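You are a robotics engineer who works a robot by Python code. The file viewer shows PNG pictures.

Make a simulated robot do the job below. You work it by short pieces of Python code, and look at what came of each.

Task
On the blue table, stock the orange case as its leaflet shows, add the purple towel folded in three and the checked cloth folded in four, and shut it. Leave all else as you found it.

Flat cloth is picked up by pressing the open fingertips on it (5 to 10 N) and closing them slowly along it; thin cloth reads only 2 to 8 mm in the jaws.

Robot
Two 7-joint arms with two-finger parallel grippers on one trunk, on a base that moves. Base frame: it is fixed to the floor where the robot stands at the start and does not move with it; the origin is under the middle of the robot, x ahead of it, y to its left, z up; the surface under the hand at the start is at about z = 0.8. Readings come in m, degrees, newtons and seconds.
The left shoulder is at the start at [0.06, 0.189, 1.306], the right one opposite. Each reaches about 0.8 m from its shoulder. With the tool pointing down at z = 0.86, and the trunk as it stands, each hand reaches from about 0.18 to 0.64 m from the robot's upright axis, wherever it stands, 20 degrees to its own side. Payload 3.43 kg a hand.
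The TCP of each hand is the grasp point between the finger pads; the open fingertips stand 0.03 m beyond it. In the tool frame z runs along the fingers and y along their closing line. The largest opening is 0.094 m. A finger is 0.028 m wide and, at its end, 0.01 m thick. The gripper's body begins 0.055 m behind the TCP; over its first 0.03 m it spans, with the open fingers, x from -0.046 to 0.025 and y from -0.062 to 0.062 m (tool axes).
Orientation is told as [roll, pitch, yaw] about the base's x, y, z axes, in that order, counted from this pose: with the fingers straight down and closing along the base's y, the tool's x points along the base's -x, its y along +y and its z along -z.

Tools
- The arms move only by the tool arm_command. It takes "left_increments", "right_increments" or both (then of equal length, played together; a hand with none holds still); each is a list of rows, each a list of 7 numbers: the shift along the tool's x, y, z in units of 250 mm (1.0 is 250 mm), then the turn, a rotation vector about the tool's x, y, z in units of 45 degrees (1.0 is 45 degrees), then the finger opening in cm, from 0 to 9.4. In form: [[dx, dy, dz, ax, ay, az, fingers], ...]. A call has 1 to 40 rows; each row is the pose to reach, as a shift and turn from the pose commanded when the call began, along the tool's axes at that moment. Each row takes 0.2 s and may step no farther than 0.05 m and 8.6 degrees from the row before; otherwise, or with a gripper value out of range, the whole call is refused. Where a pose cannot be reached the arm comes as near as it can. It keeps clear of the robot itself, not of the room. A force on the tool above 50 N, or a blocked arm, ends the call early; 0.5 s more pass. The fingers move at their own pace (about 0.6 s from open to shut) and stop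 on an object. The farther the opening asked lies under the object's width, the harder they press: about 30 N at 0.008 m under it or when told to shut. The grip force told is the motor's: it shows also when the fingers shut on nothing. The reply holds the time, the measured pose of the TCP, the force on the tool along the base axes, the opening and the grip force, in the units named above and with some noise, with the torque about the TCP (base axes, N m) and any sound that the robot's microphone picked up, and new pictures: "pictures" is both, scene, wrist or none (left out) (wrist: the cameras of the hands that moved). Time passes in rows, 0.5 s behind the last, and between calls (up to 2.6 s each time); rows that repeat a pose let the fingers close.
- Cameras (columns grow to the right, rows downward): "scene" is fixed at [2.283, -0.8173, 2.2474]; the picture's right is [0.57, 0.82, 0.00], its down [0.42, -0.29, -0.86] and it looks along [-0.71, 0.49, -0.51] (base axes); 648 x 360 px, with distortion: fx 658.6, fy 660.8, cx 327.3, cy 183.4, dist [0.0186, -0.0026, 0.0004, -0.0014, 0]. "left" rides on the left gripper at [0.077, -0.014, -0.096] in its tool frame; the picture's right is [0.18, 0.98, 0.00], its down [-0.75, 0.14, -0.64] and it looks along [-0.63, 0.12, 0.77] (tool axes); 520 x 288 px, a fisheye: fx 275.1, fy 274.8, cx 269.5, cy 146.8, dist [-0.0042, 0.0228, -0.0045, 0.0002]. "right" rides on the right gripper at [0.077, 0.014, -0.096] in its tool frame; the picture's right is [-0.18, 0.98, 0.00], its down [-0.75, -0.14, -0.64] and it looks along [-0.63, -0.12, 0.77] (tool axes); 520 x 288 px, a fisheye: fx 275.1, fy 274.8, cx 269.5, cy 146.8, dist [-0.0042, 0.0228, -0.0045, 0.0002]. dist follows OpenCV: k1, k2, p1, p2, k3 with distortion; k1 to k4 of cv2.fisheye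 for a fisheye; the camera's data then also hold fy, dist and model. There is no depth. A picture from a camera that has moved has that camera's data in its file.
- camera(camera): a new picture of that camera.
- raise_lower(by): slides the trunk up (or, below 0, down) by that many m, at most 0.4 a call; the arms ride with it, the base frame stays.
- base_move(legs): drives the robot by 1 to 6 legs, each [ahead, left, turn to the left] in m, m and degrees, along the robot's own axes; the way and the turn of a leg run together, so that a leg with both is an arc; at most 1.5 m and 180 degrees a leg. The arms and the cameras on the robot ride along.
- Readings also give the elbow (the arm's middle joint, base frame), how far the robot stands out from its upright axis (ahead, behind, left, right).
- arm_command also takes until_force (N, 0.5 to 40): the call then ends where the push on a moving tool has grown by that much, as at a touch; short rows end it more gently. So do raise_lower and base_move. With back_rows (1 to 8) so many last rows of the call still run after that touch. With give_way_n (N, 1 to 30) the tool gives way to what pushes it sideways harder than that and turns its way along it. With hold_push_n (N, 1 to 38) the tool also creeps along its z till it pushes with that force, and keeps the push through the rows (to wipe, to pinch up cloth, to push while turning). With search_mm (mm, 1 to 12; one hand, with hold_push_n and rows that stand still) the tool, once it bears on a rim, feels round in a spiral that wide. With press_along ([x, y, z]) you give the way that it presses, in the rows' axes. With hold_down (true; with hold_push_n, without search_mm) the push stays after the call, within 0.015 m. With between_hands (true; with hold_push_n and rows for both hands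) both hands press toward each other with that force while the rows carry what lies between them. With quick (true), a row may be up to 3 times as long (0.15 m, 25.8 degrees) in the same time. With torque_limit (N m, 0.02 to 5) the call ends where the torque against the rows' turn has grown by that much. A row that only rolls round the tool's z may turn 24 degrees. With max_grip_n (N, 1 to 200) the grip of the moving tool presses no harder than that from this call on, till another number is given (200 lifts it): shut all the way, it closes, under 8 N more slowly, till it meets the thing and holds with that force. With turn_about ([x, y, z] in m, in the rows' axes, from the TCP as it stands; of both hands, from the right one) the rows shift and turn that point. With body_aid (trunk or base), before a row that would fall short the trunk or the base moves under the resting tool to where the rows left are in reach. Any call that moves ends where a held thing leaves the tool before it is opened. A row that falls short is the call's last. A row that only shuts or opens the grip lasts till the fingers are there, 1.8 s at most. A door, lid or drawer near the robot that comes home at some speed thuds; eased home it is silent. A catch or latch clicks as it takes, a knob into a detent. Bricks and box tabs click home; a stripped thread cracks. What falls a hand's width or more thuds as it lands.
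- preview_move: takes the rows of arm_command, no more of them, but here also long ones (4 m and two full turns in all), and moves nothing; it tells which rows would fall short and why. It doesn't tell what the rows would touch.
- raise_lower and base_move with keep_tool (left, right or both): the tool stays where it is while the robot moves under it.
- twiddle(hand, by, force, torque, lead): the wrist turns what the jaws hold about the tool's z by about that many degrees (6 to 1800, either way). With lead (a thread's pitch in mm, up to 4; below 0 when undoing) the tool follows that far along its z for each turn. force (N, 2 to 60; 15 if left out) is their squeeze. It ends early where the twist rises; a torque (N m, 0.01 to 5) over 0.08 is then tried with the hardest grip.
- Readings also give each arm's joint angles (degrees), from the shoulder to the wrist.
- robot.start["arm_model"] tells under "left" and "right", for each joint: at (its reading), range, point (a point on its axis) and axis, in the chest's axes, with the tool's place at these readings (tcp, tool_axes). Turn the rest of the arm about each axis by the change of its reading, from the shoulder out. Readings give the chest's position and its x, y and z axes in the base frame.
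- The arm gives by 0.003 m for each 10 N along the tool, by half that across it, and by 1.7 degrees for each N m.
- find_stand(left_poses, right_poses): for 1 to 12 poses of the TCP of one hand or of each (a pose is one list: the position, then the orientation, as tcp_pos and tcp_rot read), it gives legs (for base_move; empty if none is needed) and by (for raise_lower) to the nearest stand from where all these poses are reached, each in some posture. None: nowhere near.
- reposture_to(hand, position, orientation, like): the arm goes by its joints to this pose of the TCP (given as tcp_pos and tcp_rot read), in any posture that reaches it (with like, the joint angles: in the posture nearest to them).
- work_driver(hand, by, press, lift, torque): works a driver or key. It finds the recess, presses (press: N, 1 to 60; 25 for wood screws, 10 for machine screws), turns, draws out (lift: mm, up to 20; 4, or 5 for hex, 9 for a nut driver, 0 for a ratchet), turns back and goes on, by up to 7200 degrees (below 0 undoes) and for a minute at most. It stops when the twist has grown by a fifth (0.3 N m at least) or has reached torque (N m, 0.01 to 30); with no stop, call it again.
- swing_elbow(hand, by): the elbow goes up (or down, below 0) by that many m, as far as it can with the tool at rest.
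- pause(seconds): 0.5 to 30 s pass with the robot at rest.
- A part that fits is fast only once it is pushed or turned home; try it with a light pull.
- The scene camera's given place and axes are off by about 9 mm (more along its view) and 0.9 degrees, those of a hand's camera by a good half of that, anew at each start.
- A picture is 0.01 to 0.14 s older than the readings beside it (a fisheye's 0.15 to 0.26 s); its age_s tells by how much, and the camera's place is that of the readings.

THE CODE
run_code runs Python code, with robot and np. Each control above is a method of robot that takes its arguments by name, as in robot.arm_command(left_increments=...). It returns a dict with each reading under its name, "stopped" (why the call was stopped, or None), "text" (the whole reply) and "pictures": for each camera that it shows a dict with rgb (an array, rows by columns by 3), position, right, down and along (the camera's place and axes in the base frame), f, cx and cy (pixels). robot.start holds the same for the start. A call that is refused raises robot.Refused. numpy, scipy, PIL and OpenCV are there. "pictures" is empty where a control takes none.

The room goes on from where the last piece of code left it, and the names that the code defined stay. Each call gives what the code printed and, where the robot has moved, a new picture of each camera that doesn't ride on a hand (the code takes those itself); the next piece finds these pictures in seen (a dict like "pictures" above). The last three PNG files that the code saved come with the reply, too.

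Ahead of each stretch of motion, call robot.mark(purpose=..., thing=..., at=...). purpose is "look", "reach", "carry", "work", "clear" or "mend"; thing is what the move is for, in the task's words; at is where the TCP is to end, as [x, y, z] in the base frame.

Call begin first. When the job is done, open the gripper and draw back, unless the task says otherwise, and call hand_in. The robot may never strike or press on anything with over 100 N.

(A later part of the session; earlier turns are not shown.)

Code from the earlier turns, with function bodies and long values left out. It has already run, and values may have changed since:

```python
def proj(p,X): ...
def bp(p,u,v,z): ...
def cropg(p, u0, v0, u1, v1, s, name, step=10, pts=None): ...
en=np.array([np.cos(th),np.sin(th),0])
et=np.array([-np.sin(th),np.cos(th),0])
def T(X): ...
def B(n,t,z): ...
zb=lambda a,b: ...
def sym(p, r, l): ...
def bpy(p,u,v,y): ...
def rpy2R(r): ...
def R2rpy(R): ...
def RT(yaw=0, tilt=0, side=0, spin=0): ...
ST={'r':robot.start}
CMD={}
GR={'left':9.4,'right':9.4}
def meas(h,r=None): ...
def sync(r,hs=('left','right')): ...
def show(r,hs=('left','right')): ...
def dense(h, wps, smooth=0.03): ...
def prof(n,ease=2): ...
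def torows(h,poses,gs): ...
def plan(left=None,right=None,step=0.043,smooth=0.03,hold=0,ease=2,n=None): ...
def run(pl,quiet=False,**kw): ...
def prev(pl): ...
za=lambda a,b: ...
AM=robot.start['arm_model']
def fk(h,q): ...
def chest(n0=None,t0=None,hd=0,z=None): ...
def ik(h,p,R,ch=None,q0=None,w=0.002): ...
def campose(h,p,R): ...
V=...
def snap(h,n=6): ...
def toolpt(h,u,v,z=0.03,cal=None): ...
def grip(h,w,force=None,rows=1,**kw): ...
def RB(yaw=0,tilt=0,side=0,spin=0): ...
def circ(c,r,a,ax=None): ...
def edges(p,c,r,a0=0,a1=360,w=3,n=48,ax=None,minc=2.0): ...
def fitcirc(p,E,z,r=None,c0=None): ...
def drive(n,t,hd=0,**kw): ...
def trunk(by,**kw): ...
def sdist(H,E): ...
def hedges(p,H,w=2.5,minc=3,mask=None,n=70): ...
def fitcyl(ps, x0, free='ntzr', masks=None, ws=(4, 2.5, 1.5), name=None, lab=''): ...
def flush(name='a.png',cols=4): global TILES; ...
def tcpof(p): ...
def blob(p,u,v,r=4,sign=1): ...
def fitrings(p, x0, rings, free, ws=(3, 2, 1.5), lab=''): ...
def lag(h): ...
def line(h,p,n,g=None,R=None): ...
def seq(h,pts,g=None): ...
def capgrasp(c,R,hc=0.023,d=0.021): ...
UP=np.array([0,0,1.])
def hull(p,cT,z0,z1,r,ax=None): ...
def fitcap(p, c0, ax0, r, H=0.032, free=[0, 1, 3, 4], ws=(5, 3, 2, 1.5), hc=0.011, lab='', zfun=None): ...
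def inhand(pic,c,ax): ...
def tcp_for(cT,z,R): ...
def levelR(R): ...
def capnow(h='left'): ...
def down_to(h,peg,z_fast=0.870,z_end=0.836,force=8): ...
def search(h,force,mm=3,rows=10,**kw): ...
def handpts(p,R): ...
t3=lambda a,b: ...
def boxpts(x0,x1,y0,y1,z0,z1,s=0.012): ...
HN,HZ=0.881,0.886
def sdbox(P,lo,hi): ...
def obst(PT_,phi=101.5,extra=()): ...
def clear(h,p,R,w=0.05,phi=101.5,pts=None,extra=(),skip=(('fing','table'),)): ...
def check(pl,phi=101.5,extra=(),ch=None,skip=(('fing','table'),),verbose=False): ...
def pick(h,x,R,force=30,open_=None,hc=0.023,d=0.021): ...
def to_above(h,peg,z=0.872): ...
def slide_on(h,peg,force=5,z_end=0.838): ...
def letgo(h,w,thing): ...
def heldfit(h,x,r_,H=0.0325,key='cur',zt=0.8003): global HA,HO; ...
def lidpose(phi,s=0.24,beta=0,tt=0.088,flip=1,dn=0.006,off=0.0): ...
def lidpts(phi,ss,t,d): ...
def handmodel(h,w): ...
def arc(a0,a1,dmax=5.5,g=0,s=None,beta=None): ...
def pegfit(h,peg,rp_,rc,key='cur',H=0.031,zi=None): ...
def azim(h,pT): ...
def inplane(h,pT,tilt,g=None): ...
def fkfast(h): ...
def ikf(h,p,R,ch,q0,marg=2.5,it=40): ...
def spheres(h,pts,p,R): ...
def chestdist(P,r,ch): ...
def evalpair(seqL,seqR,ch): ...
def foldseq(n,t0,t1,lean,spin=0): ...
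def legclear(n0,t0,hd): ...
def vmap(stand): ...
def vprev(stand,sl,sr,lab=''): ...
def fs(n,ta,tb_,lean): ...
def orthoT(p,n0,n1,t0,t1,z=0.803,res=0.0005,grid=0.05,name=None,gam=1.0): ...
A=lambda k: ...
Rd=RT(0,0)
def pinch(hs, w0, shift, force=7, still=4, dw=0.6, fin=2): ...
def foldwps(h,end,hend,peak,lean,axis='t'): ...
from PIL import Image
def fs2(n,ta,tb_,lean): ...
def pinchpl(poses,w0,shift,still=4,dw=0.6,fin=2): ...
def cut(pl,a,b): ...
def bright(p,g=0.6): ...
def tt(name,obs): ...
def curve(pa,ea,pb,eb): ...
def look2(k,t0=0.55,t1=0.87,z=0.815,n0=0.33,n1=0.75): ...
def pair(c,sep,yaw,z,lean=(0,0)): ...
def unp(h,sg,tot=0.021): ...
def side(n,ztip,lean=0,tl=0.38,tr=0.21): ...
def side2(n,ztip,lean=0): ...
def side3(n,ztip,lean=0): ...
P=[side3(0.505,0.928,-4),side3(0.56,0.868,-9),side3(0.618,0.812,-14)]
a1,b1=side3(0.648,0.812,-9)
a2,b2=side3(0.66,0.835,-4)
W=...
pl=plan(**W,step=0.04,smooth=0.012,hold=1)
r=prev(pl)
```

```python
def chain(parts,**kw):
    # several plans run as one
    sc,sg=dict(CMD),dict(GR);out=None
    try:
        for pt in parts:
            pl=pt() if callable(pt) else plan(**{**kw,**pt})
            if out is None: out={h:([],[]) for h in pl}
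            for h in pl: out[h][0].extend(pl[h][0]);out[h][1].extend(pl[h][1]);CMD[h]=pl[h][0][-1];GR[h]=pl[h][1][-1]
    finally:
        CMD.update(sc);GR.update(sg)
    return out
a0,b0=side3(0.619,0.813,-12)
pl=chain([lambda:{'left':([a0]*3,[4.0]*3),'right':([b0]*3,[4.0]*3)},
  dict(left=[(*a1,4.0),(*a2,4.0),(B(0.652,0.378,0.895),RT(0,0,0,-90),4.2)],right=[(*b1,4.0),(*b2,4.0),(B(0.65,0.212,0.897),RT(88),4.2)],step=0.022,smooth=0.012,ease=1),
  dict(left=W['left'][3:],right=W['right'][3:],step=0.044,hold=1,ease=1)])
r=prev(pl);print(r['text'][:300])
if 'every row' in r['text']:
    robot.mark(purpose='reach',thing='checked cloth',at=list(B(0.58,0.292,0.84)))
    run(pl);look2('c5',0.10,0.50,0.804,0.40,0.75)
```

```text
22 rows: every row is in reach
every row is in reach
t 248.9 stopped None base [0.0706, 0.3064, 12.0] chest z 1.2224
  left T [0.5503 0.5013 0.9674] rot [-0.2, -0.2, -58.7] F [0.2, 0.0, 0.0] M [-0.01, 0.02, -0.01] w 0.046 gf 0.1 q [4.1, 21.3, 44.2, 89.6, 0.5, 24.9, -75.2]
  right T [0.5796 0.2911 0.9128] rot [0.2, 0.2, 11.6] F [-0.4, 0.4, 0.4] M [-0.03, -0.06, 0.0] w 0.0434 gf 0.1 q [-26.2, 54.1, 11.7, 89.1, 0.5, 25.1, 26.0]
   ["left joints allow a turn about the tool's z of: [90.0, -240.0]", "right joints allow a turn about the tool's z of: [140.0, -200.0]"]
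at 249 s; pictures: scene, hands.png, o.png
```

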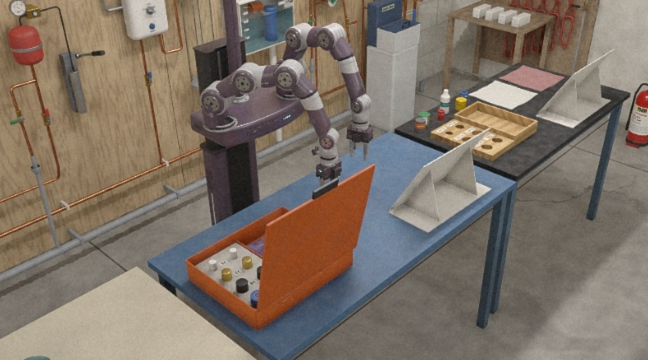

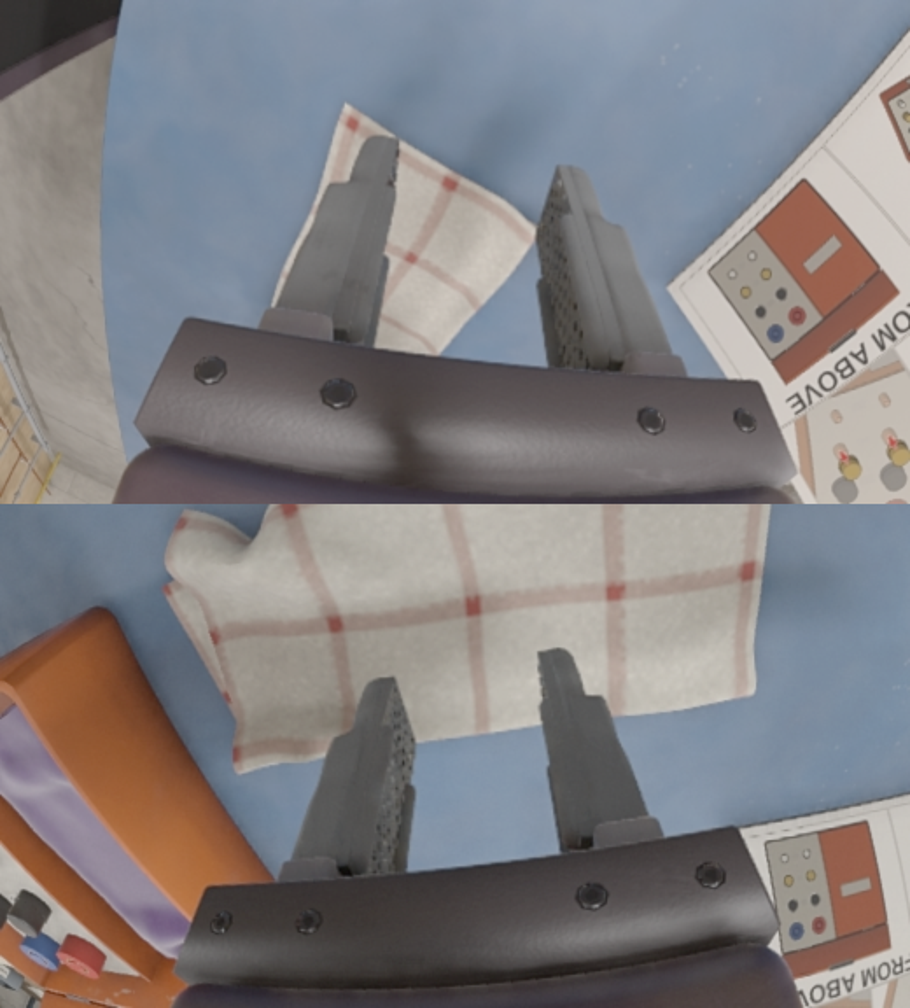

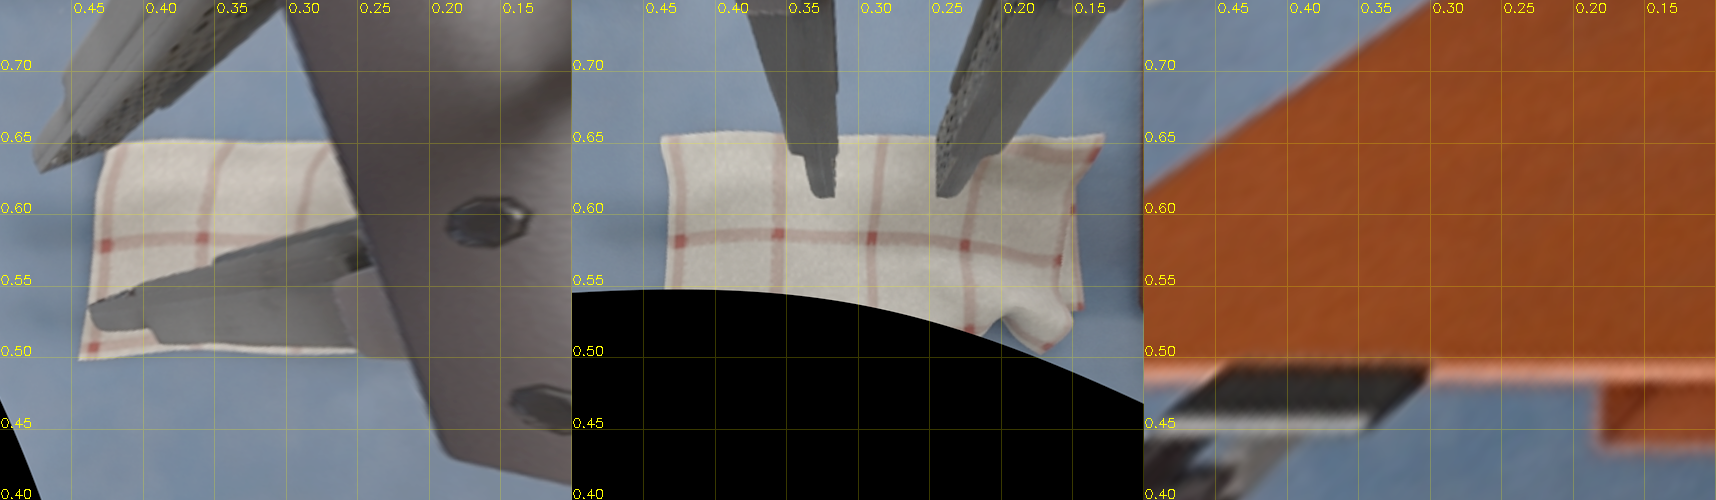

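```python
cropg(bright(V['c5right'],0.9),70,0,260,170,7,'a.png');
```

```text
at 249 s; pictures: a.png
```

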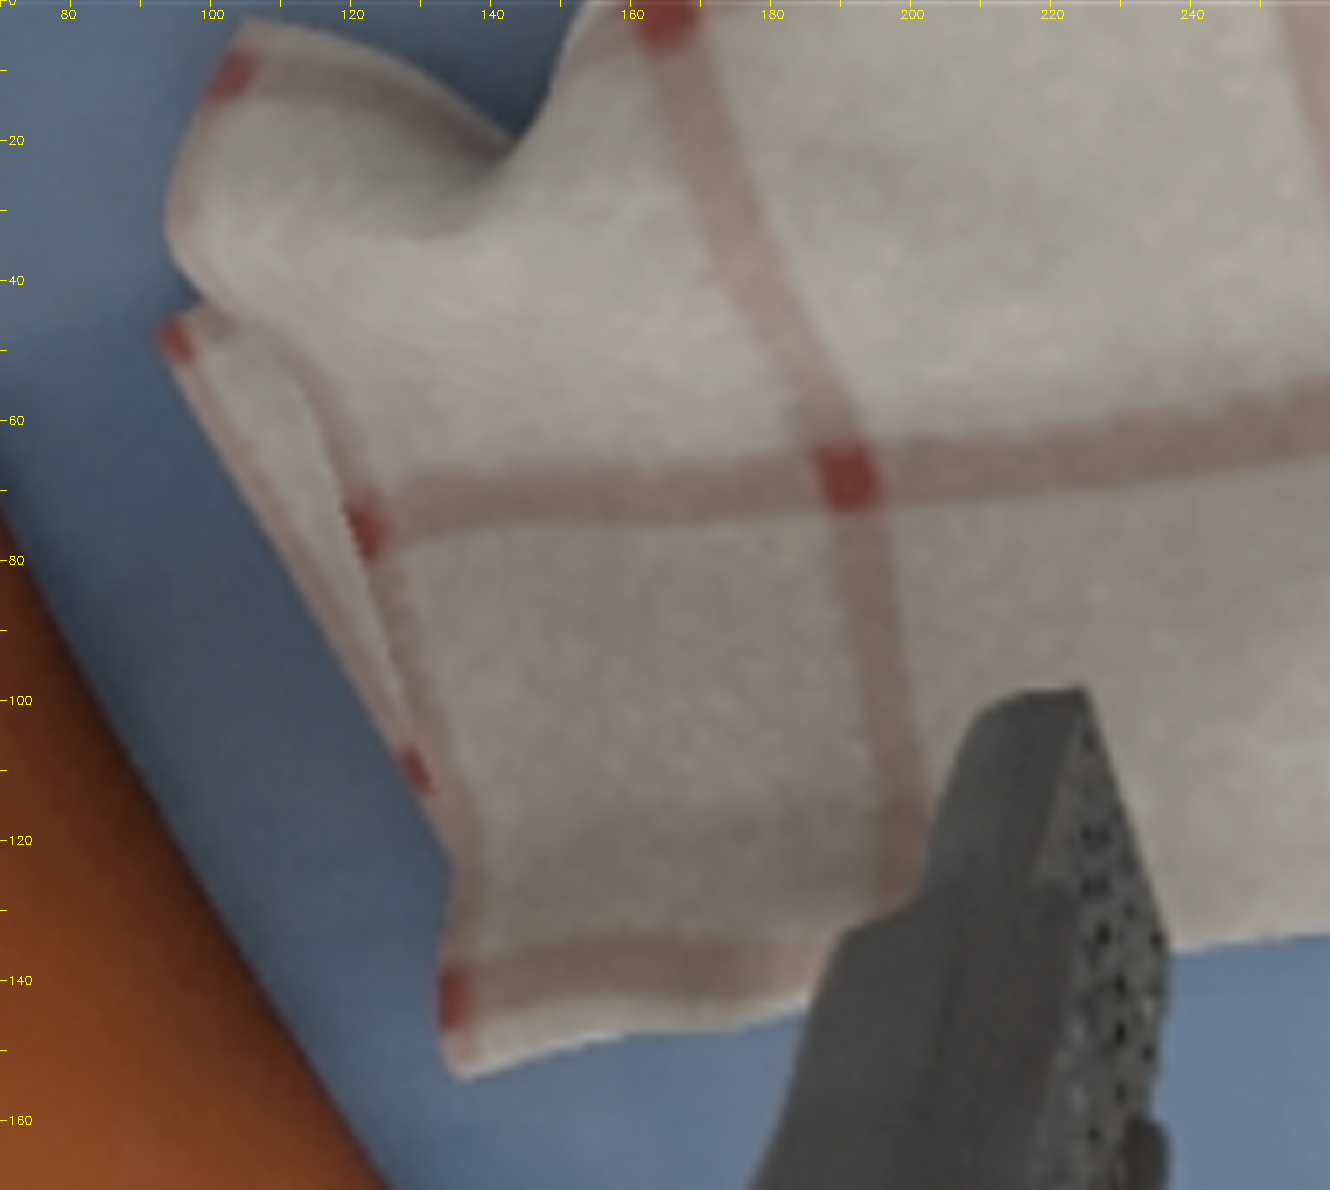

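```python
print([k for k in V.keys()])
print(np.array(AM['right']['range']))
p=A('c5scene')
cropg(p,255,160,385,235,10,'a.png',pts=np.vstack([proj(p,lidpts(101.5,[0.355,0.385],t,d)) for t in(-0.17,-0.07) for d in (0,0.012)]+[proj(p,lidpts(101.5,[0.355],t,d)) for t in(-0.34,0.103) for d in (0,0.012)]));
```

```text
['L1', 'R1', 'R2', 'L3', 'R3', 'S3', 'L4', 'R4', 'R5', 'L5', 'R6', 'L6', 'R7', 'L7', 'L8', 'L9', 'L10', 'L11', 'L12', 'L13', 'L14', 'L15', 'L16', 'L17', 'L18', 'L19', 'cur', 'L20', 'L21', 'L22', 'L23', 'L24', 'L25', 'L26', 'L27', 'L28', 'L29', 'R31', 'R32', 'L33', 'L34', 'R34', 'R35', 'R36', 'L37', 'L38', 'L39', 'L40', 'L41', 'L42', 'L43', 'L44', 'L45', 'L46', 'R47', 'L47', 'L48', 'R48', 'S48', 'L49', 'R49', 'L50', 'R50', 'L51', 'R51', 'S51', 'f1scene', 'f1left', 'f1right', 'f1bleft', 'f1bright', 'f1cscene', 'f1cleft', 'f1cright', 'f2aleft', 'f2aright', 'f2bleft', 'f2bright', 'f2cleft', 'f2cright', 'f2dscene', 'f2dleft', 'f2dright', 'f2eleft', 'f2eright', 'f2fscene', 'f2fleft', 'f2fright', 't1scene', 't1left', 't1right', 't2scene', 't2left', 't2right', 't3scene', 't3left', 't3right', 't4scene', 't4left', 't4right', 't5scene', 't5left', 't5right', 't6scene', 't6left', 't6right', 'c1scene', 'c1left', 'c1right', 'c2scene', 'c2left', 'c2right', 'c3scene', 'c3left', 'c3right', 'c4scene', 'c4left', 'c4right', 'c5scene', 'c5left', 'c5right']
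[[-129.  129.]
 [ -18.  155.]
 [ -26.   95.]
 [   2.  147.]
 [-164.  164.]
 [-115.   55.]
 [-172.  172.]]
at 249 s; pictures: a.png
```

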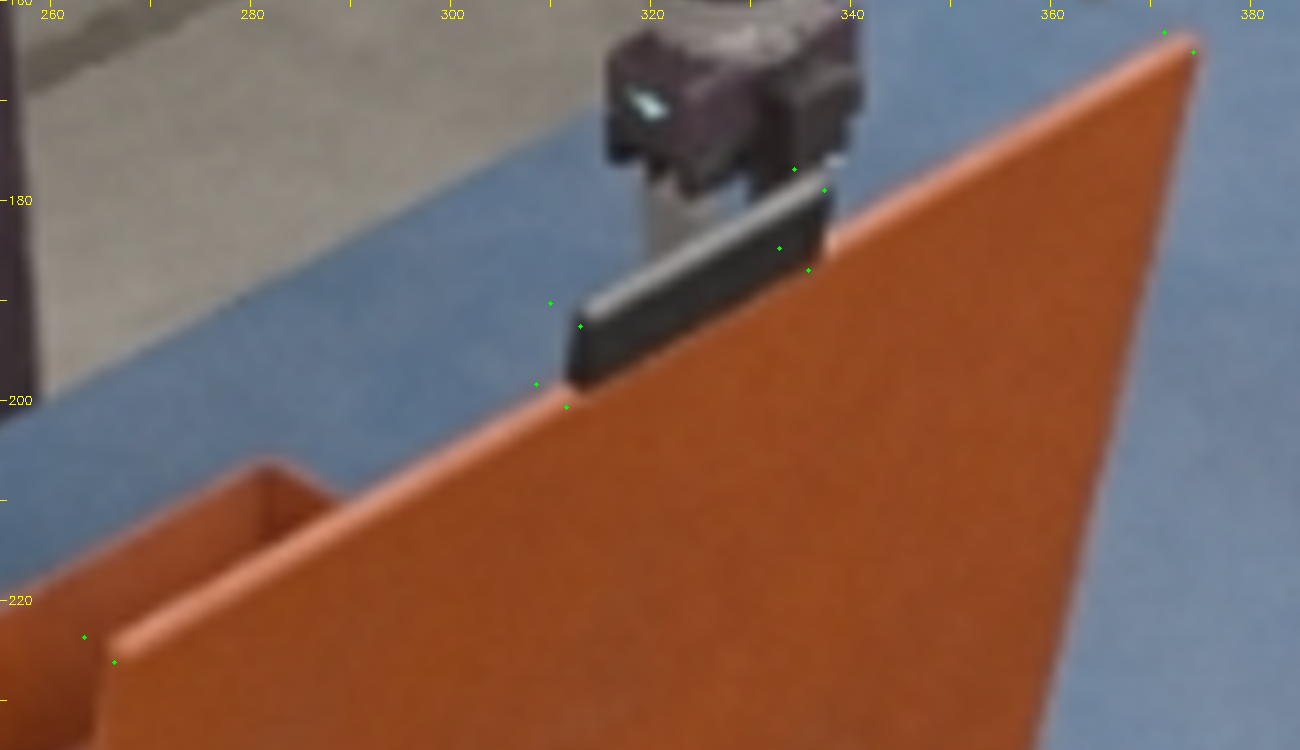

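```python
def fork(phi,tau,beta=0,D=0.022,clr=0.012,tt=-0.12,spin=90,dy=0.0):
    a=np.radians(phi);u=np.array([-np.cos(a),np.sin(a)]);w=np.array([np.sin(a),np.cos(a)])
    H=np.array([HN,HZ]);E=H+0.385*u+0.006*w;ta=np.radians(tau);zt=np.array([np.sin(ta),-np.cos(ta)]);yt=np.array([np.cos(ta),np.sin(ta)])
    P=np.array([H+s*u+d*w for s in np.arange(0.30,0.3851,0.001) for d in (0.0,0.012)])-E
    m=P@zt<=D+0.004+0.014*abs(np.sin(np.radians(beta)));y=P[m]@yt;wd=y.max()-y.min()+clr;c=(y.max()+y.min())/2+dy
    tip=E+D*zt+c*yt;Z=zt[0]*en+zt[1]*UP;Y=yt[0]*en+yt[1]*UP;b=np.radians(beta);Z=np.cos(b)*Z-np.sin(b)*et
    if spin==90:Y=-Y
    R=np.stack([np.cross(Y,Z),Y,Z],1)
    return B(tip[0],tt,tip[1])-0.03*Z,R,wd*100
print(np.allclose(fork(50,0)[1],RT(90)))
PH=[101.5,90,80,70,60,50,40,30,20,10,0]
def forks(t0,t1,b0,b1,**k): return [fork(ph,t1+(t0-t1)*ph/101.5,b1+(b0-b1)*ph/101.5,**k) for ph in PH]
print([(np.round(T(p),3),round(w,1)) for p,R,w in forks(45,55,0,0)])
res=[]
for n0 in (0.16,0.2,0.24,0.28):
 for t0 in (0.1,0.18,0.26,0.34):
  for hd in (0,-20,-40):
   for zc in (1.22,1.30,1.38):
    ch=chest(n0,t0,hd,zc)
    for (ta,tb) in ((45,50),(55,50)):
     for (b0,b1) in ((0,0),(15,25)):
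      sh=T(ch[0]+ch[1]@[0.059,-0.189,0]);az=np.degrees(np.arctan2(-0.12-sh[1],0.95-sh[0]))-hd
      q=np.array([-az,90,0,30,0,40,-90]);ok=True;Q=[];cc=1
      for p,R,w in forks(ta,tb,b0,b1):
        q,e,pts=ikf('right',p,R,ch,q)
        if e>2:ok=False;break
        Q.append(q.copy());S_,r_=spheres('right',pts,p,R);cc=min(cc,chestdist(S_[18:],r_[18:],ch))
      if ok:
        Q=np.array(Q);rg=np.array(AM['right']['range']);mg=np.minimum(Q-rg[:,0],rg[:,1]-Q).min()
        res.append((round(cc,3),round(mg,1),round(np.abs(np.diff(Q,axis=0)).max()),n0,t0,hd,zc,ta,tb,b0,b1))
print(len(res))
for r_ in sorted([r for r in res if r[0]>0.02],key=lambda r:(-min(r[1],6),r[2]))[:30]:print(*r_)
```

```text
True
[(array([ 0.941, -0.12 ,  1.251]), np.float64(6.5)), (array([ 0.87 , -0.12 ,  1.265]), np.float64(5.1)), (array([ 0.807, -0.12 ,  1.263]), np.float64(4.4)), (array([ 0.744, -0.12 ,  1.25 ]), np.float64(3.8)), (array([ 0.685, -0.12 ,  1.224]), np.float64(3.3)), (array([ 0.63 , -0.12 ,  1.188]), np.float64(2.9)), (array([ 0.584, -0.12 ,  1.143]), np.float64(2.4)), (array([ 0.545, -0.12 ,  1.09 ]), np.float64(2.8)), (array([ 0.517, -0.12 ,  1.032]), np.float64(3.2)), (array([ 0.5  , -0.12 ,  0.969]), np.float64(3.6)), (array([ 0.495, -0.12 ,  0.905]), np.float64(4.2))]
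13
0.029 2.5 49 0.2 0.26 0 1.22 45 50 15 25
0.029 2.5 50 0.2 0.26 0 1.22 55 50 15 25
at 249 s; pictures: none, as the robot has not moved
```

```python
def tauf(ph,ta=45,tb=52): return ta if ph>=75 else tb+(ta-tb)*ph/75
res=[]
for n0 in (0.24,0.27,0.30):
 for back in (0.17,0.21):
  for t0 in (0.08,0.14,0.2,0.26):
   for hd in (0,-15):
    for zc in (1.22,1.30):
     for (b0,b1) in ((0,0),(10,15),(15,25)):
      chA=chest(n0,t0,hd,zc);chB=chest(n0-back,t0,hd,zc)
      sh=T(chA[0]+chA[1]@[0.059,-0.189,0]);az=np.degrees(np.arctan2(-0.12-sh[1],0.95-sh[0]))-hd
      q=np.array([-az,90,0,30,0,40,-90]);ok=True;Q=[];cc=1
      for ph,ch in [(101.5,chA)]+[(x,chB) for x in (72,60,50,40,30,20,10,0)]:
        p,R,w=fork(ph,tauf(ph),b0 if ph>=72 else b1+(b0-b1)*ph/72)
        q,e,pts=ikf('right',p,R,ch,q)
        if e>2:ok=False;break
        Q.append(q.copy());S_,r_=spheres('right',pts,p,R);cc=min(cc,chestdist(S_[18:],r_[18:],ch))
      if ok:
        Q=np.array(Q);rg=np.array(AM['right']['range']);mg=np.minimum(Q-rg[:,0],rg[:,1]-Q).min()
        res.append((round(cc,3),round(mg,1),round(np.abs(np.diff(Q,axis=0)).max()),n0,back,t0,hd,zc,b0,b1,Q[0].round(),Q[-1].round()))
print(len(res))
for r_ in sorted([r for r in res if r[0]>0.02],key=lambda r:(-min(r[1],6),r[2]))[:30]:print(*r_)
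```

```text
87
0.066 23.4 18 0.3 0.17 0.08 -15 1.3 0 0 [-15.  35.  17.  68.   1.  15. -91.] [-14.  47.  72.  77.  -1. -68. -90.]
0.063 7.5 18 0.3 0.17 0.2 0 1.22 10 15 [ 12.  22.  16.  75.  -5.  20. -94.] [  25.   21.   82.   92.   -5.  -68. -103.]
0.057 12.6 20 0.3 0.17 0.08 -15 1.22 0 0 [-15.  33.  11.  64.   0.  27. -91.] [-14.  24.  76.  91.  -1. -63. -90.]
0.095 26.1 20 0.3 0.21 0.08 -15 1.3 0 0 [-15.  35.  17.  68.   1.  15. -91.] [-14.  48.  69.  72.  -0. -61. -90.]
0.113 28.1 22 0.24 0.17 0.08 -15 1.3 0 0 [-15.  53.   7.  48.   0.  27. -90.] [-15.  53.  58.  77.  -0. -60. -90.]
0.079 9.8 22 0.3 0.21 0.08 0 1.3 0 0 [  1.  23.  23.  81.   7.   8. -98.] [  3.  40.  85.  68.  -3. -65. -91.]
0.119 29.3 23 0.27 0.21 0.08 -15 1.3 0 0 [-15.  43.  13.  59.   0.  20. -91.] [-15.  54.  57.  76.  -0. -59. -90.]
0.083 12.1 24 0.3 0.21 0.08 -15 1.22 0 0 [-15.  33.  11.  64.   0.  27. -91.] [-14.  21.  80.  80.  -1. -53. -90.]
0.077 11.1 26 0.27 0.17 0.08 -15 1.3 0 0 [-15.  43.  13.  59.   0.  20. -91.] [-14.  40.  84.  61.  -1. -57. -90.]
0.107 14.1 27 0.24 0.17 0.08 -15 1.22 0 0 [-15.  54.  -0.  41.   0.  41. -90.] [-15.  33.  62.  89.  -0. -56. -90.]
0.114 15.6 29 0.27 0.21 0.08 -15 1.22 0 0 [-15.  42.   7.  54.   0.  33. -90.] [-15.  35.  60.  88.  -0. -55. -90.]
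0.133 19.6 30 0.24 0.21 0.08 -15 1.3 0 0 [-15.  53.   7.  48.   0.  27. -90.] [-15.  56.  53.  72.  -0. -54. -90.]
0.052 5.8 33 0.24 0.21 0.08 -15 1.3 15 25 [-21.  55.   8.  45. -35.  35. -55.] [ -32.   50.   84.   27. -120.   45.   52.]
0.061 4.6 27 0.27 0.21 0.08 -15 1.22 15 25 [-21.  43.   7.  51. -32.  39. -59.] [ -34.   23.   90.   50. -120.   47.   55.]
0.088 3.8 30 0.27 0.21 0.08 0 1.22 0 0 [  1.  27.  14.  70.   2.  24. -93.] [  3.  14.  91.  76.  -3. -52. -90.]
0.057 3.7 26 0.24 0.17 0.08 -15 1.22 15 25 [-21.  57.  -1.  37. -27.  47. -66.] [ -34.   22.   91.   52. -121.   48.   57.]
0.105 3.4 32 0.24 0.17 0.2 0 1.22 10 15 [ 10.  38.   9.  58.  -6.  29. -92.] [  18.   14.   91.   73.    1.  -52. -101.]
0.084 3.4 43 0.3 0.17 0.2 -15 1.22 10 15 [ -6.  35.  10.  62.  -7.  27. -90.] [   2.   14.   91.   76.    2.  -54. -101.]
0.068 3.3 22 0.27 0.17 0.08 0 1.3 0 0 [  1.  30.  20.  73.   5.  12. -95.] [  4.  36.  92.  64.  -3. -64. -91.]
0.082 3.3 29 0.24 0.17 0.08 0 1.22 0 0 [  1.  35.  10.  61.   2.  29. -92.] [  3.  13.  90.  79.  -3. -54. -90.]
0.09 3.1 37 0.24 0.21 0.2 -15 1.3 15 25 [ -9.  55.   6.  45. -22.  29. -75.] [ -11.   48.   87.   28. -146.   42.   61.]
0.061 2.8 30 0.24 0.21 0.08 -15 1.3 10 15 [-19.  53.   8.  47. -26.  30. -64.] [ -26.   45.   89.   31. -142.   40.   67.]
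0.068 2.7 27 0.3 0.21 0.14 -15 1.22 15 25 [-15.  33.  13.  62. -30.  31. -63.] [ -23.   18.   92.   61. -137.   50.   65.]
0.077 2.7 28 0.24 0.17 0.14 -15 1.22 15 25 [-15.  55.  -0.  39. -22.  43. -73.] [ -23.   20.   92.   56. -135.   47.   61.]
0.07 2.7 28 0.27 0.21 0.08 -15 1.22 10 15 [-19.  42.   7.  53. -23.  36. -68.] [ -27.   18.   92.   57. -143.   43.   69.]
0.034 2.7 30 0.3 0.21 0.08 -15 1.3 15 25 [-22.  34.  25.  60. -49.  27. -39.] [ -36.   43.   89.   40. -124.   51.   64.]
0.072 2.7 31 0.24 0.21 0.08 0 1.3 15 25 [ -6.  36.  23.  58. -46.  27. -43.] [ -18.   44.   89.   38. -126.   50.   63.]
0.056 2.7 32 0.27 0.21 0.08 -15 1.3 10 15 [-19.  43.  15.  57. -32.  25. -57.] [ -27.   41.   90.   39. -145.   45.   72.]
0.043 2.7 33 0.27 0.17 0.08 -15 1.3 10 15 [-19.  43.  15.  57. -32.  25. -57.] [ -29.   38.   92.   49. -146.   52.   77.]
0.058 2.7 33 0.3 0.21 0.14 -15 1.3 15 25 [-15.  33.  24.  62. -44.  22. -48.] [ -23.   42.   90.   43. -139.   52.   68.]
at 249 s; pictures: none, as the robot has not moved
```

```python
W={'right':[(B(0.579,0.2915,0.842),Rd,3.5)],'left':[(B(0.47,0.60,1.0),RT(0,0,0,-60),4.5)]}
pl=plan(**W,step=0.04);r=prev(pl);print(r['text'][:200])
if 'every row' in r['text']:
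    run(pl)
    robot.mark(purpose='work',thing='checked cloth',at=list(B(0.579,0.2915,0.837)))
    r=pinch(['right'],3.5,{'right':0*en},still=3)
    V['c6']=snap('right');Image.fromarray(V['c6']['rgb']).resize((1300,720),Image.BICUBIC).save('a.png')
```

```text
6 rows: every row is in reach
every row is in reach
t 250.7 stopped None base [0.0706, 0.3063, 12.0] chest z 1.2224
  left T [0.4695 0.6013 0.9972] rot [-0.2, 0.1, -48.6] F [0.2, -0.2, -0.2] M [0.02, 0.04, -0.01] w 0.046 gf 0.0 q [23.9, 8.8, 46.6, 102.7, -0.1, 22.0, -84.3]
  right T [0.5787 0.2902 0.8396] rot [0.3, 0.2, 11.6] F [-0.5, -0.1, 0.5] M [0.04, -0.07, 0.0] w 0.0343 gf 0.1 q [-26.0, 65.1, 13.4, 81.3, 1.0, 20.2, 25.4]
   ["left joints allow a turn about the tool's z of: [80.0, -250.0]", "right joints allow a turn about the tool's z of: [140.0, -200.0]"]
t 253.9 stopped None base [0.0706, 0.3064, 12.0] chest z 1.2223
  right T [0.5794 0.2906 0.8368] rot [0.1, 0.0, 11.8] F [-1.3, 0.5, 9.1] M [-0.01, -0.06, 0.0] w 0.0 gf 23.9 q [-26.1, 65.7, 13.3, 80.7, 0.2, 20.2, 26.0]
   ["right joints allow a turn about the tool's z of: [140.0, -190.0]"]
at 254 s; pictures: scene, a.png
```

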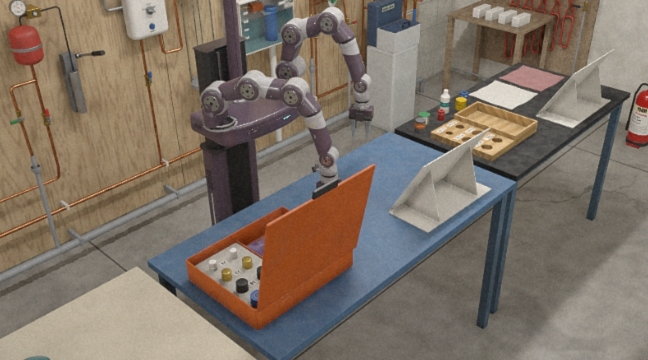

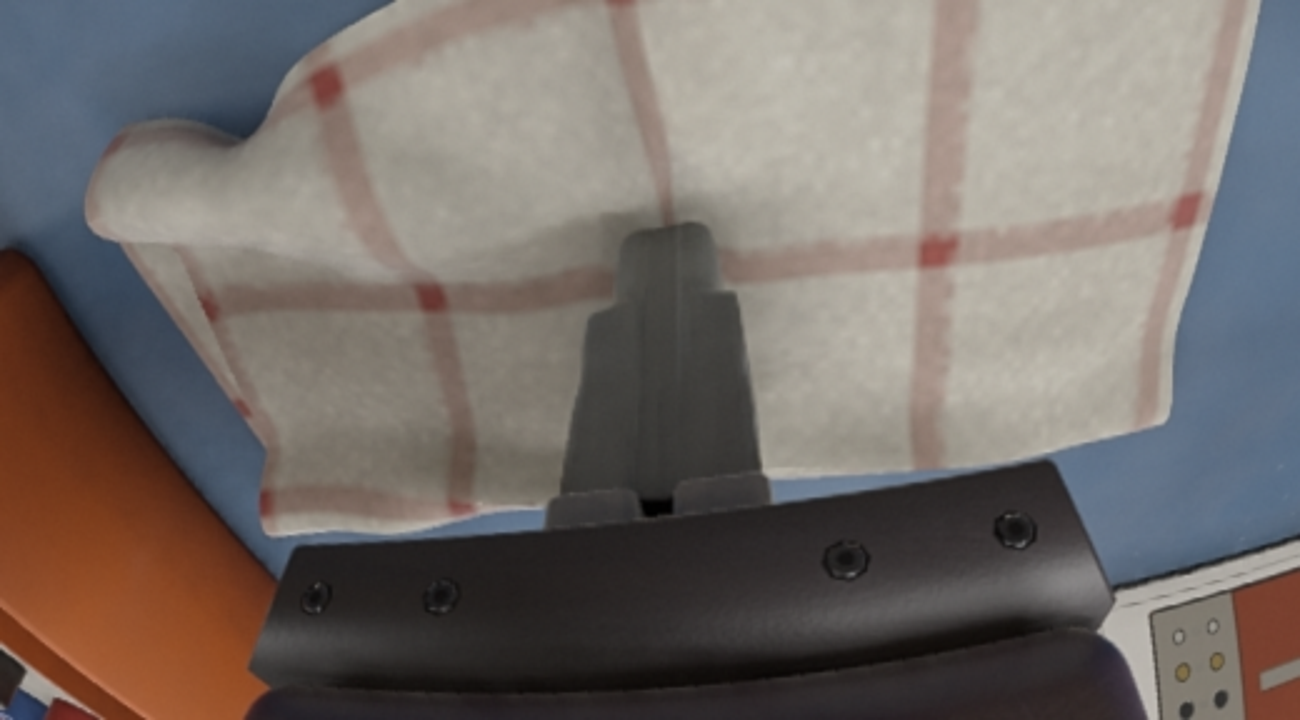

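```python
robot.mark(purpose='mend',thing='checked cloth',at=list(B(0.579,0.2915,0.837)))
p0=B(0.579,0.2915,0.0)
pl={'right':([(p0+z*UP,Rd) for z in (0.847,0.851,0.851,0.847,0.842)],[0,3.0,5.5,5.5,5.5])}
run(pl,quiet=True)
V['c6a']=snap('right')
r=pinch(['right'],5.5,{'right':0*en},still=3,dw=0.55)
V['c6']=snap('right');Image.fromarray(np.vstack([V['c6a']['rgb'],V['c6']['rgb']])).resize((1040,1152),Image.BICUBIC).save('a.png')
```

```text
t 264.7 stopped None base [0.0706, 0.3064, 12.0] chest z 1.2223
  right T [0.5785 0.2917 0.8369] rot [0.0, -0.1, 11.2] F [-0.7, 0.2, 7.3] M [0.02, -0.06, 0.0] w 0.0034 gf 7.9 q [-26.3, 65.5, 13.6, 80.6, 0.0, 20.1, 27.0]
   ["right joints allow a turn about the tool's z of: [140.0, -200.0]"]
at 265 s; pictures: scene, a.png
```

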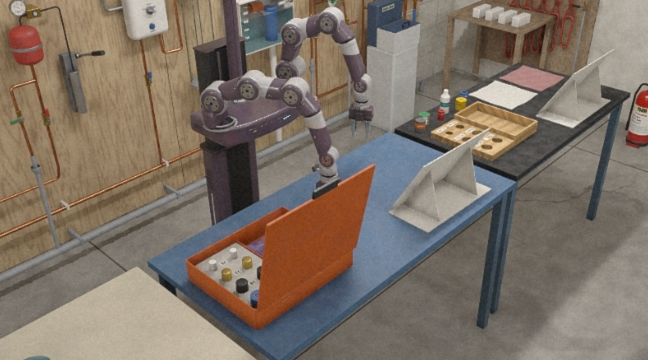

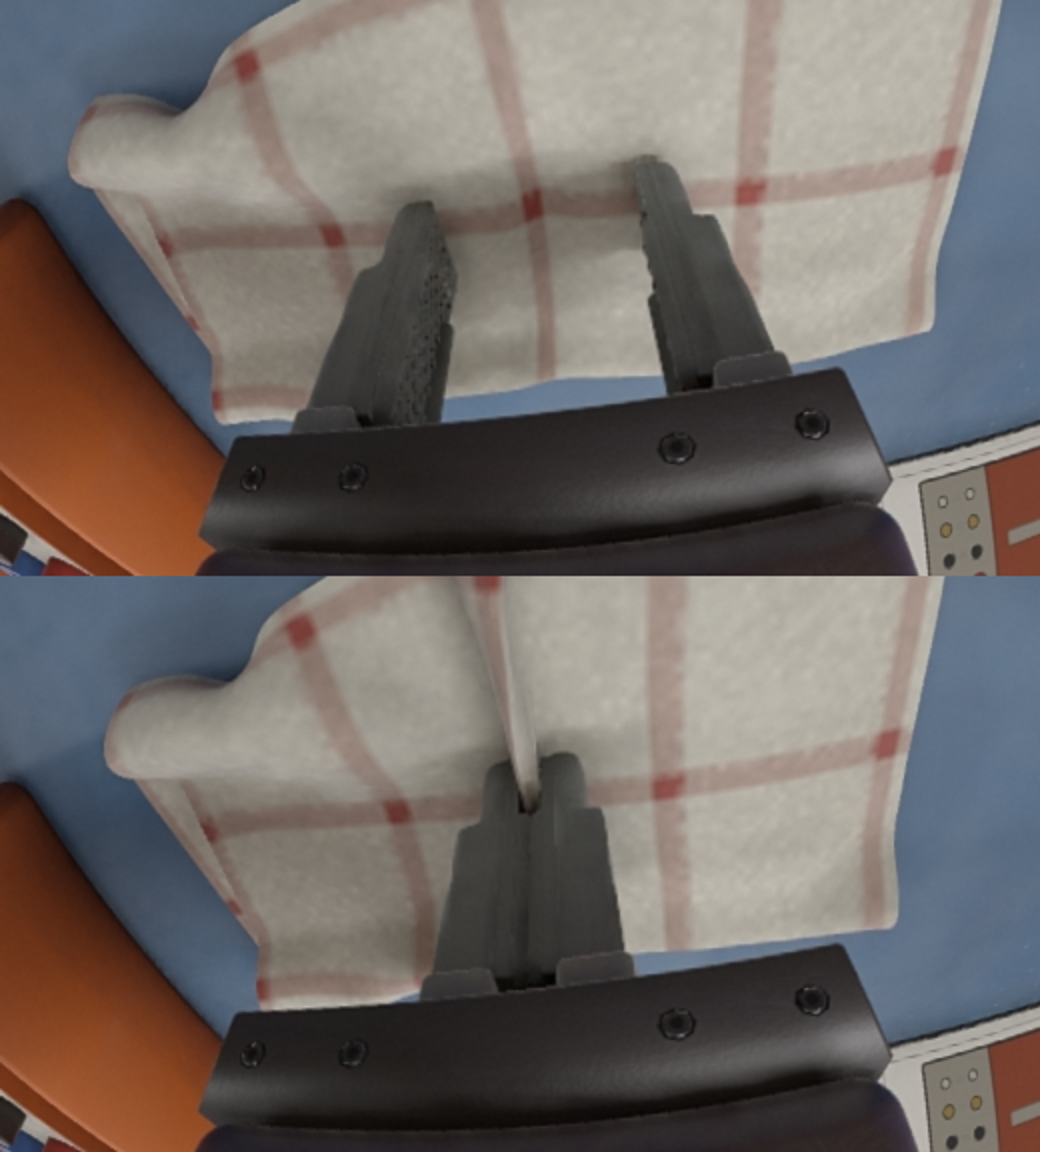

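```python
robot.mark(purpose='work',thing='checked cloth',at=list(B(0.579,0.2915,1.0)))
pl=plan(right=[(B(0.579,0.2915,1.0),Rd,0)],step=0.022,hold=2);r=prev(pl);print(r['text'][:200])
if 'every row' in r['text']:
    run(pl)
    for c in ('scene','left','right'): V['c7'+c]=snap(c)
    Image.fromarray(np.vstack([V['c7left']['rgb'],V['c7right']['rgb']])).resize((1040,1152),Image.BICUBIC).save('a.png')
    cropg(V['c7scene'],280,130,380,220,9,'c.png');
```

```text
12 rows: every row is in reach
every row is in reach
t 267.4 stopped None base [0.0706, 0.3064, 12.0] chest z 1.2223
  right T [0.5795 0.2912 0.9979] rot [0.1, 0.2, 11.7] F [-0.5, 0.4, 0.3] M [-0.05, -0.07, -0.02] w 0.0034 gf 8.2 q [-26.1, 42.3, 10.4, 93.3, 0.4, 34.0, 26.1]
   ["right joints allow a turn about the tool's z of: [140.0, -200.0]"]
at 268 s; pictures: scene, a.png, c.png
```

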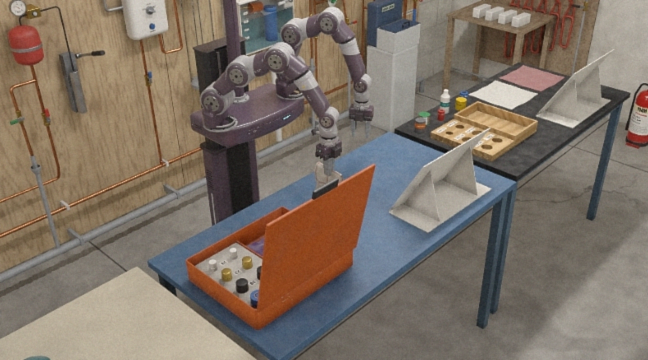

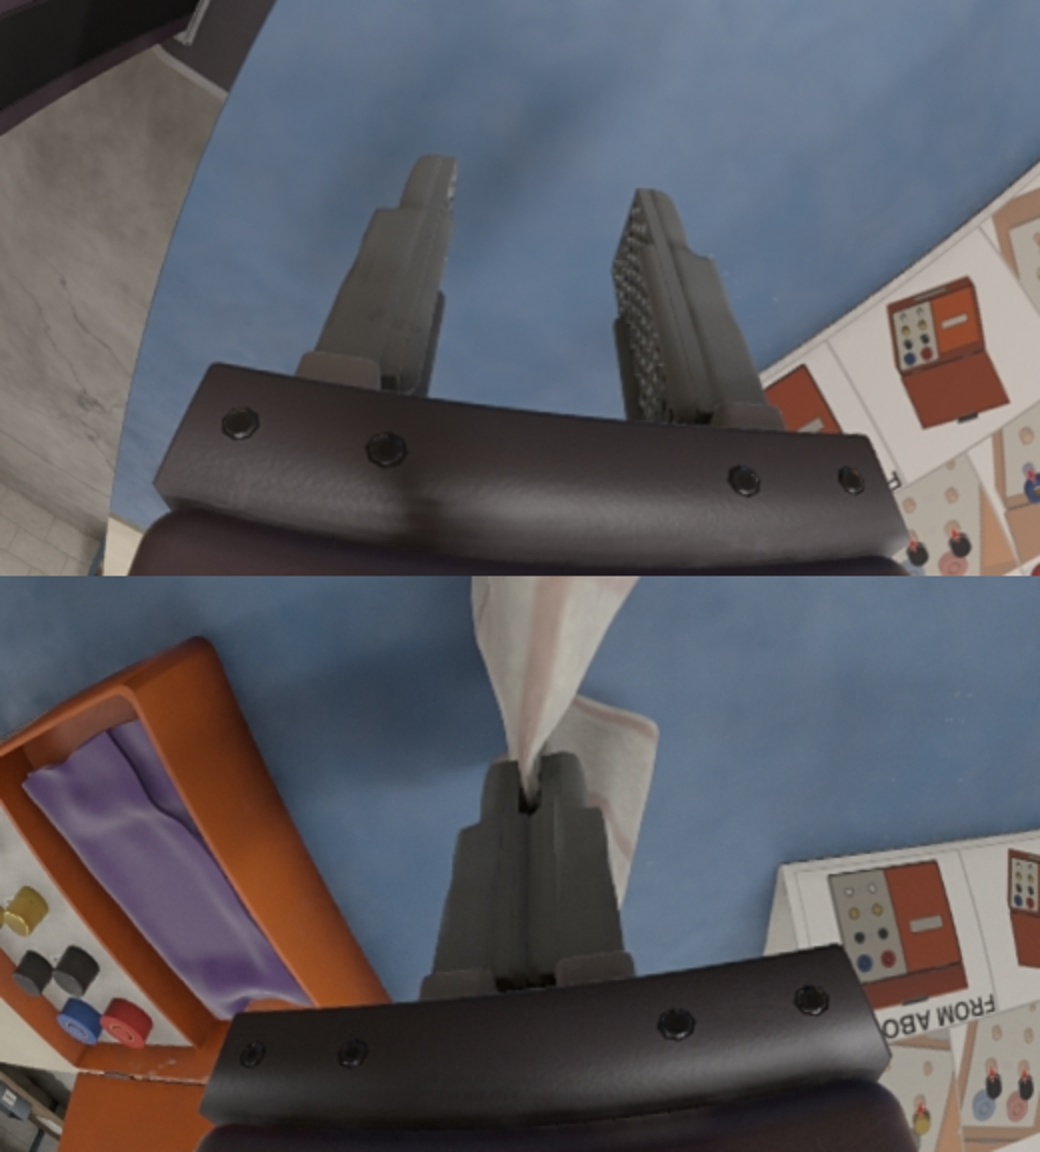

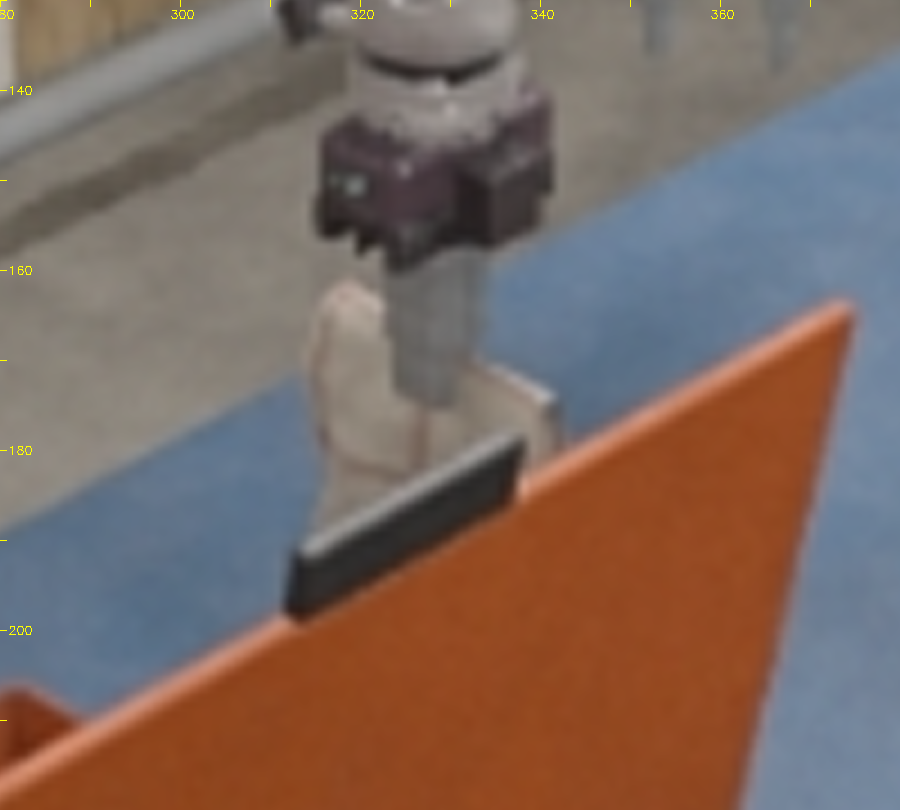

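```python
p=A('c7right')
for uv in [(290,60),(328,72),(310,164)]:
    print(uv,[np.round(T(bp(p,*uv,z)),3) for z in (0.84,0.86,0.95)])
def rp(n,ztip,lean=0,t=-0.02,yaw=0):
    R=RT(yaw,lean,0,-90);return (B(n,t,ztip+0.006)-0.03*R[:,2],R)
SA=(0.27,0.08,-15)
P=[rp(0.80,1.035,5),rp(0.82,0.975,8),rp(0.77,0.945,8),rp(0.70,0.895,12),rp(0.63,0.835,15),rp(0.60,0.86,10),rp(0.62,0.96,10)]
F=[(B(0.72,-0.08,1.15),RT(0,30,0,-90)),(B(0.84,-0.12,1.30),RT(0,45,0,-90)),fork(101.5,45,spin=-90)[:2]]
vprev(SA,None,[(B(0.62,0.2,1.06),RT(-45))]+P+F)
ch=chest(*SA,1.222);q=None
for p_,R_ in P+F:
    q,e,pts=ik('right',p_,R_,ch,q0=q);print(np.round(T(p_),3),round(e,1),q.round(),clear('right',p_,R_,0.04,101.5,pts))
print(ST['r']['robot x, y, heading'])
```

```text
(290, 60) [array([0.608, 0.306, 0.84 ]), array([0.6  , 0.306, 0.86 ]), array([0.563, 0.305, 0.95 ])]
(328, 72) [array([0.627, 0.342, 0.84 ]), array([0.617, 0.339, 0.86 ]), array([0.574, 0.326, 0.95 ])]
(310, 164) [array([0.752, 0.311, 0.84 ]), array([0.732, 0.311, 0.86 ]), array([0.644, 0.308, 0.95 ])]
 (0.27, 0.08, -15) every row is in reach
[ 0.797 -0.02   1.071] 0.0 [-26.  50.   1.  73.  -1.  51. 102.] [(0.08, 'fing-lid'), (0.086, 'body-lid'), (0.112, 'wrist-lid')]
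[ 0.816 -0.02   1.011] 0.0 [-26.  57.   3.  70.  -2.  43. 102.] [(0.05, 'fing-lid'), (0.06, 'body-lid'), (0.087, 'wrist-lid')]
[ 0.766 -0.02   0.981] 0.0 [-27.  50.   9.  83.  -3.  30. 105.] [(0.093, 'fing-lid'), (0.101, 'fing-case'), (0.103, 'body-lid')]
[ 0.694 -0.02   0.93 ] 0.0 [-30.  39.  29.  92. -20.   9. 124.] [(0.102, 'fing-case'), (0.123, 'body-case'), (0.133, 'cam-case')]
[ 0.622 -0.02   0.87 ] 0.0 [-34.  13.  89.  58. -40.   7. 148.] [(0.038, 'body-case'), (0.047, 'fing-case'), (0.073, 'cam-case')]
[ 0.595 -0.02   0.896] 0.0 [-34.  13.  74.  78. -32.   6. 141.] [(0.028, 'fing-case'), (0.055, 'body-case'), (0.1, 'cam-case')]
[ 0.615 -0.02   0.996] 0.0 [-33.   1.  62.  89. -10.  18. 117.] [(0.096, 'fing-case'), (0.157, 'body-case'), (0.199, 'cam-case')]
[ 0.72 -0.08  1.15] 0.0 [-21.  -8.  51.  86.  -9.  21. 104.] [(0.168, 'fing-lid'), (0.209, 'body-lid'), (0.247, 'cam-lid')]
[ 0.84 -0.12  1.3 ] 0.0 [-15.   6.  35.  63.   0.  31.  89.] [(0.083, 'fing-lid'), (0.162, 'body-lid'), (0.199, 'cam-lid')]
[ 0.941 -0.12   1.251] 0.0 [-15.  36.  22.  41.   0.  36.  90.] [(-0.005, 'fing-lid'), (0.055, 'body-lid'), (0.09, 'cam-lid')]
[0.0706, 0.3064, 12.0]
at 268 s; pictures: scene
```

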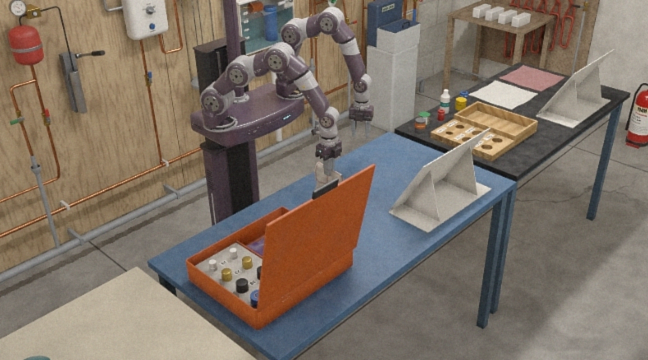

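```python
m=vmap(SA);tgt=rp(0.785,1.045,5);pm,Rm=m(*tgt);print(T(pm))
robot.mark(purpose='carry',thing='checked cloth',at=list(rp(0.63,0.835,15)[0]))
pl=plan(right=[(B(0.60,0.30,1.05),RT(-25,2),0),(pm,Rm,0)],step=0.04);r=prev(pl);print(r['text'][:200])
if 'every row' in r['text']:
    r=run(pl)
    V['c8scene']=snap('scene');V['c8right']=snap('right')
    if not r['stopped']:
        drive(*SA)
        look2('c9',-0.2,0.2,0.825,0.48,0.92)
        cropg(V['c8scene'],290,110,390,210,8,'c.png');
```

```text
[0.6516 0.3251 1.0809]
13 rows: every row is in reach
every row is in reach
t 271.4 stopped None base [0.0706, 0.3064, 12.0] chest z 1.2223
  right T [0.653  0.3247 1.0779] rot [4.7, 0.1, -63.0] F [-0.6, 0.2, 0.5] M [-0.03, -0.08, 0.01] w 0.0034 gf 8.1 q [-26.2, 46.1, 2.6, 76.7, -1.0, 50.0, 101.8]
   ["right joints allow a turn about the tool's z of: [70.0, -270.0]"]
leg [0.16460521390178465, -0.18700974817397145, -15.356098349231722]
t 273.3 stopped None base [0.2427, 0.1277, -3.1] chest z 1.2221
  left T [0.6785 0.2895 0.9982] rot [-0.2, 0.4, -63.6] F [0.3, -0.7, 0.3] M [0.07, 0.03, -0.01] w 0.046 gf 0.0 q [24.0, 8.4, 46.7, 103.1, -0.3, 21.9, -84.2]
  right T [ 0.784  -0.0248  1.0774] rot [4.6, 0.5, -78.0] F [0.3, -0.2, 0.3] M [0.01, 0.03, 0.0] w 0.0034 gf 7.6 q [-26.4, 45.7, 2.7, 77.1, -1.0, 49.7, 102.0]
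base T [0.2635 0.0761 0.    ] [0.57, 0.26, 0.39, 0.28]
at 274 s; pictures: scene, hands.png, o.png, c.png
```

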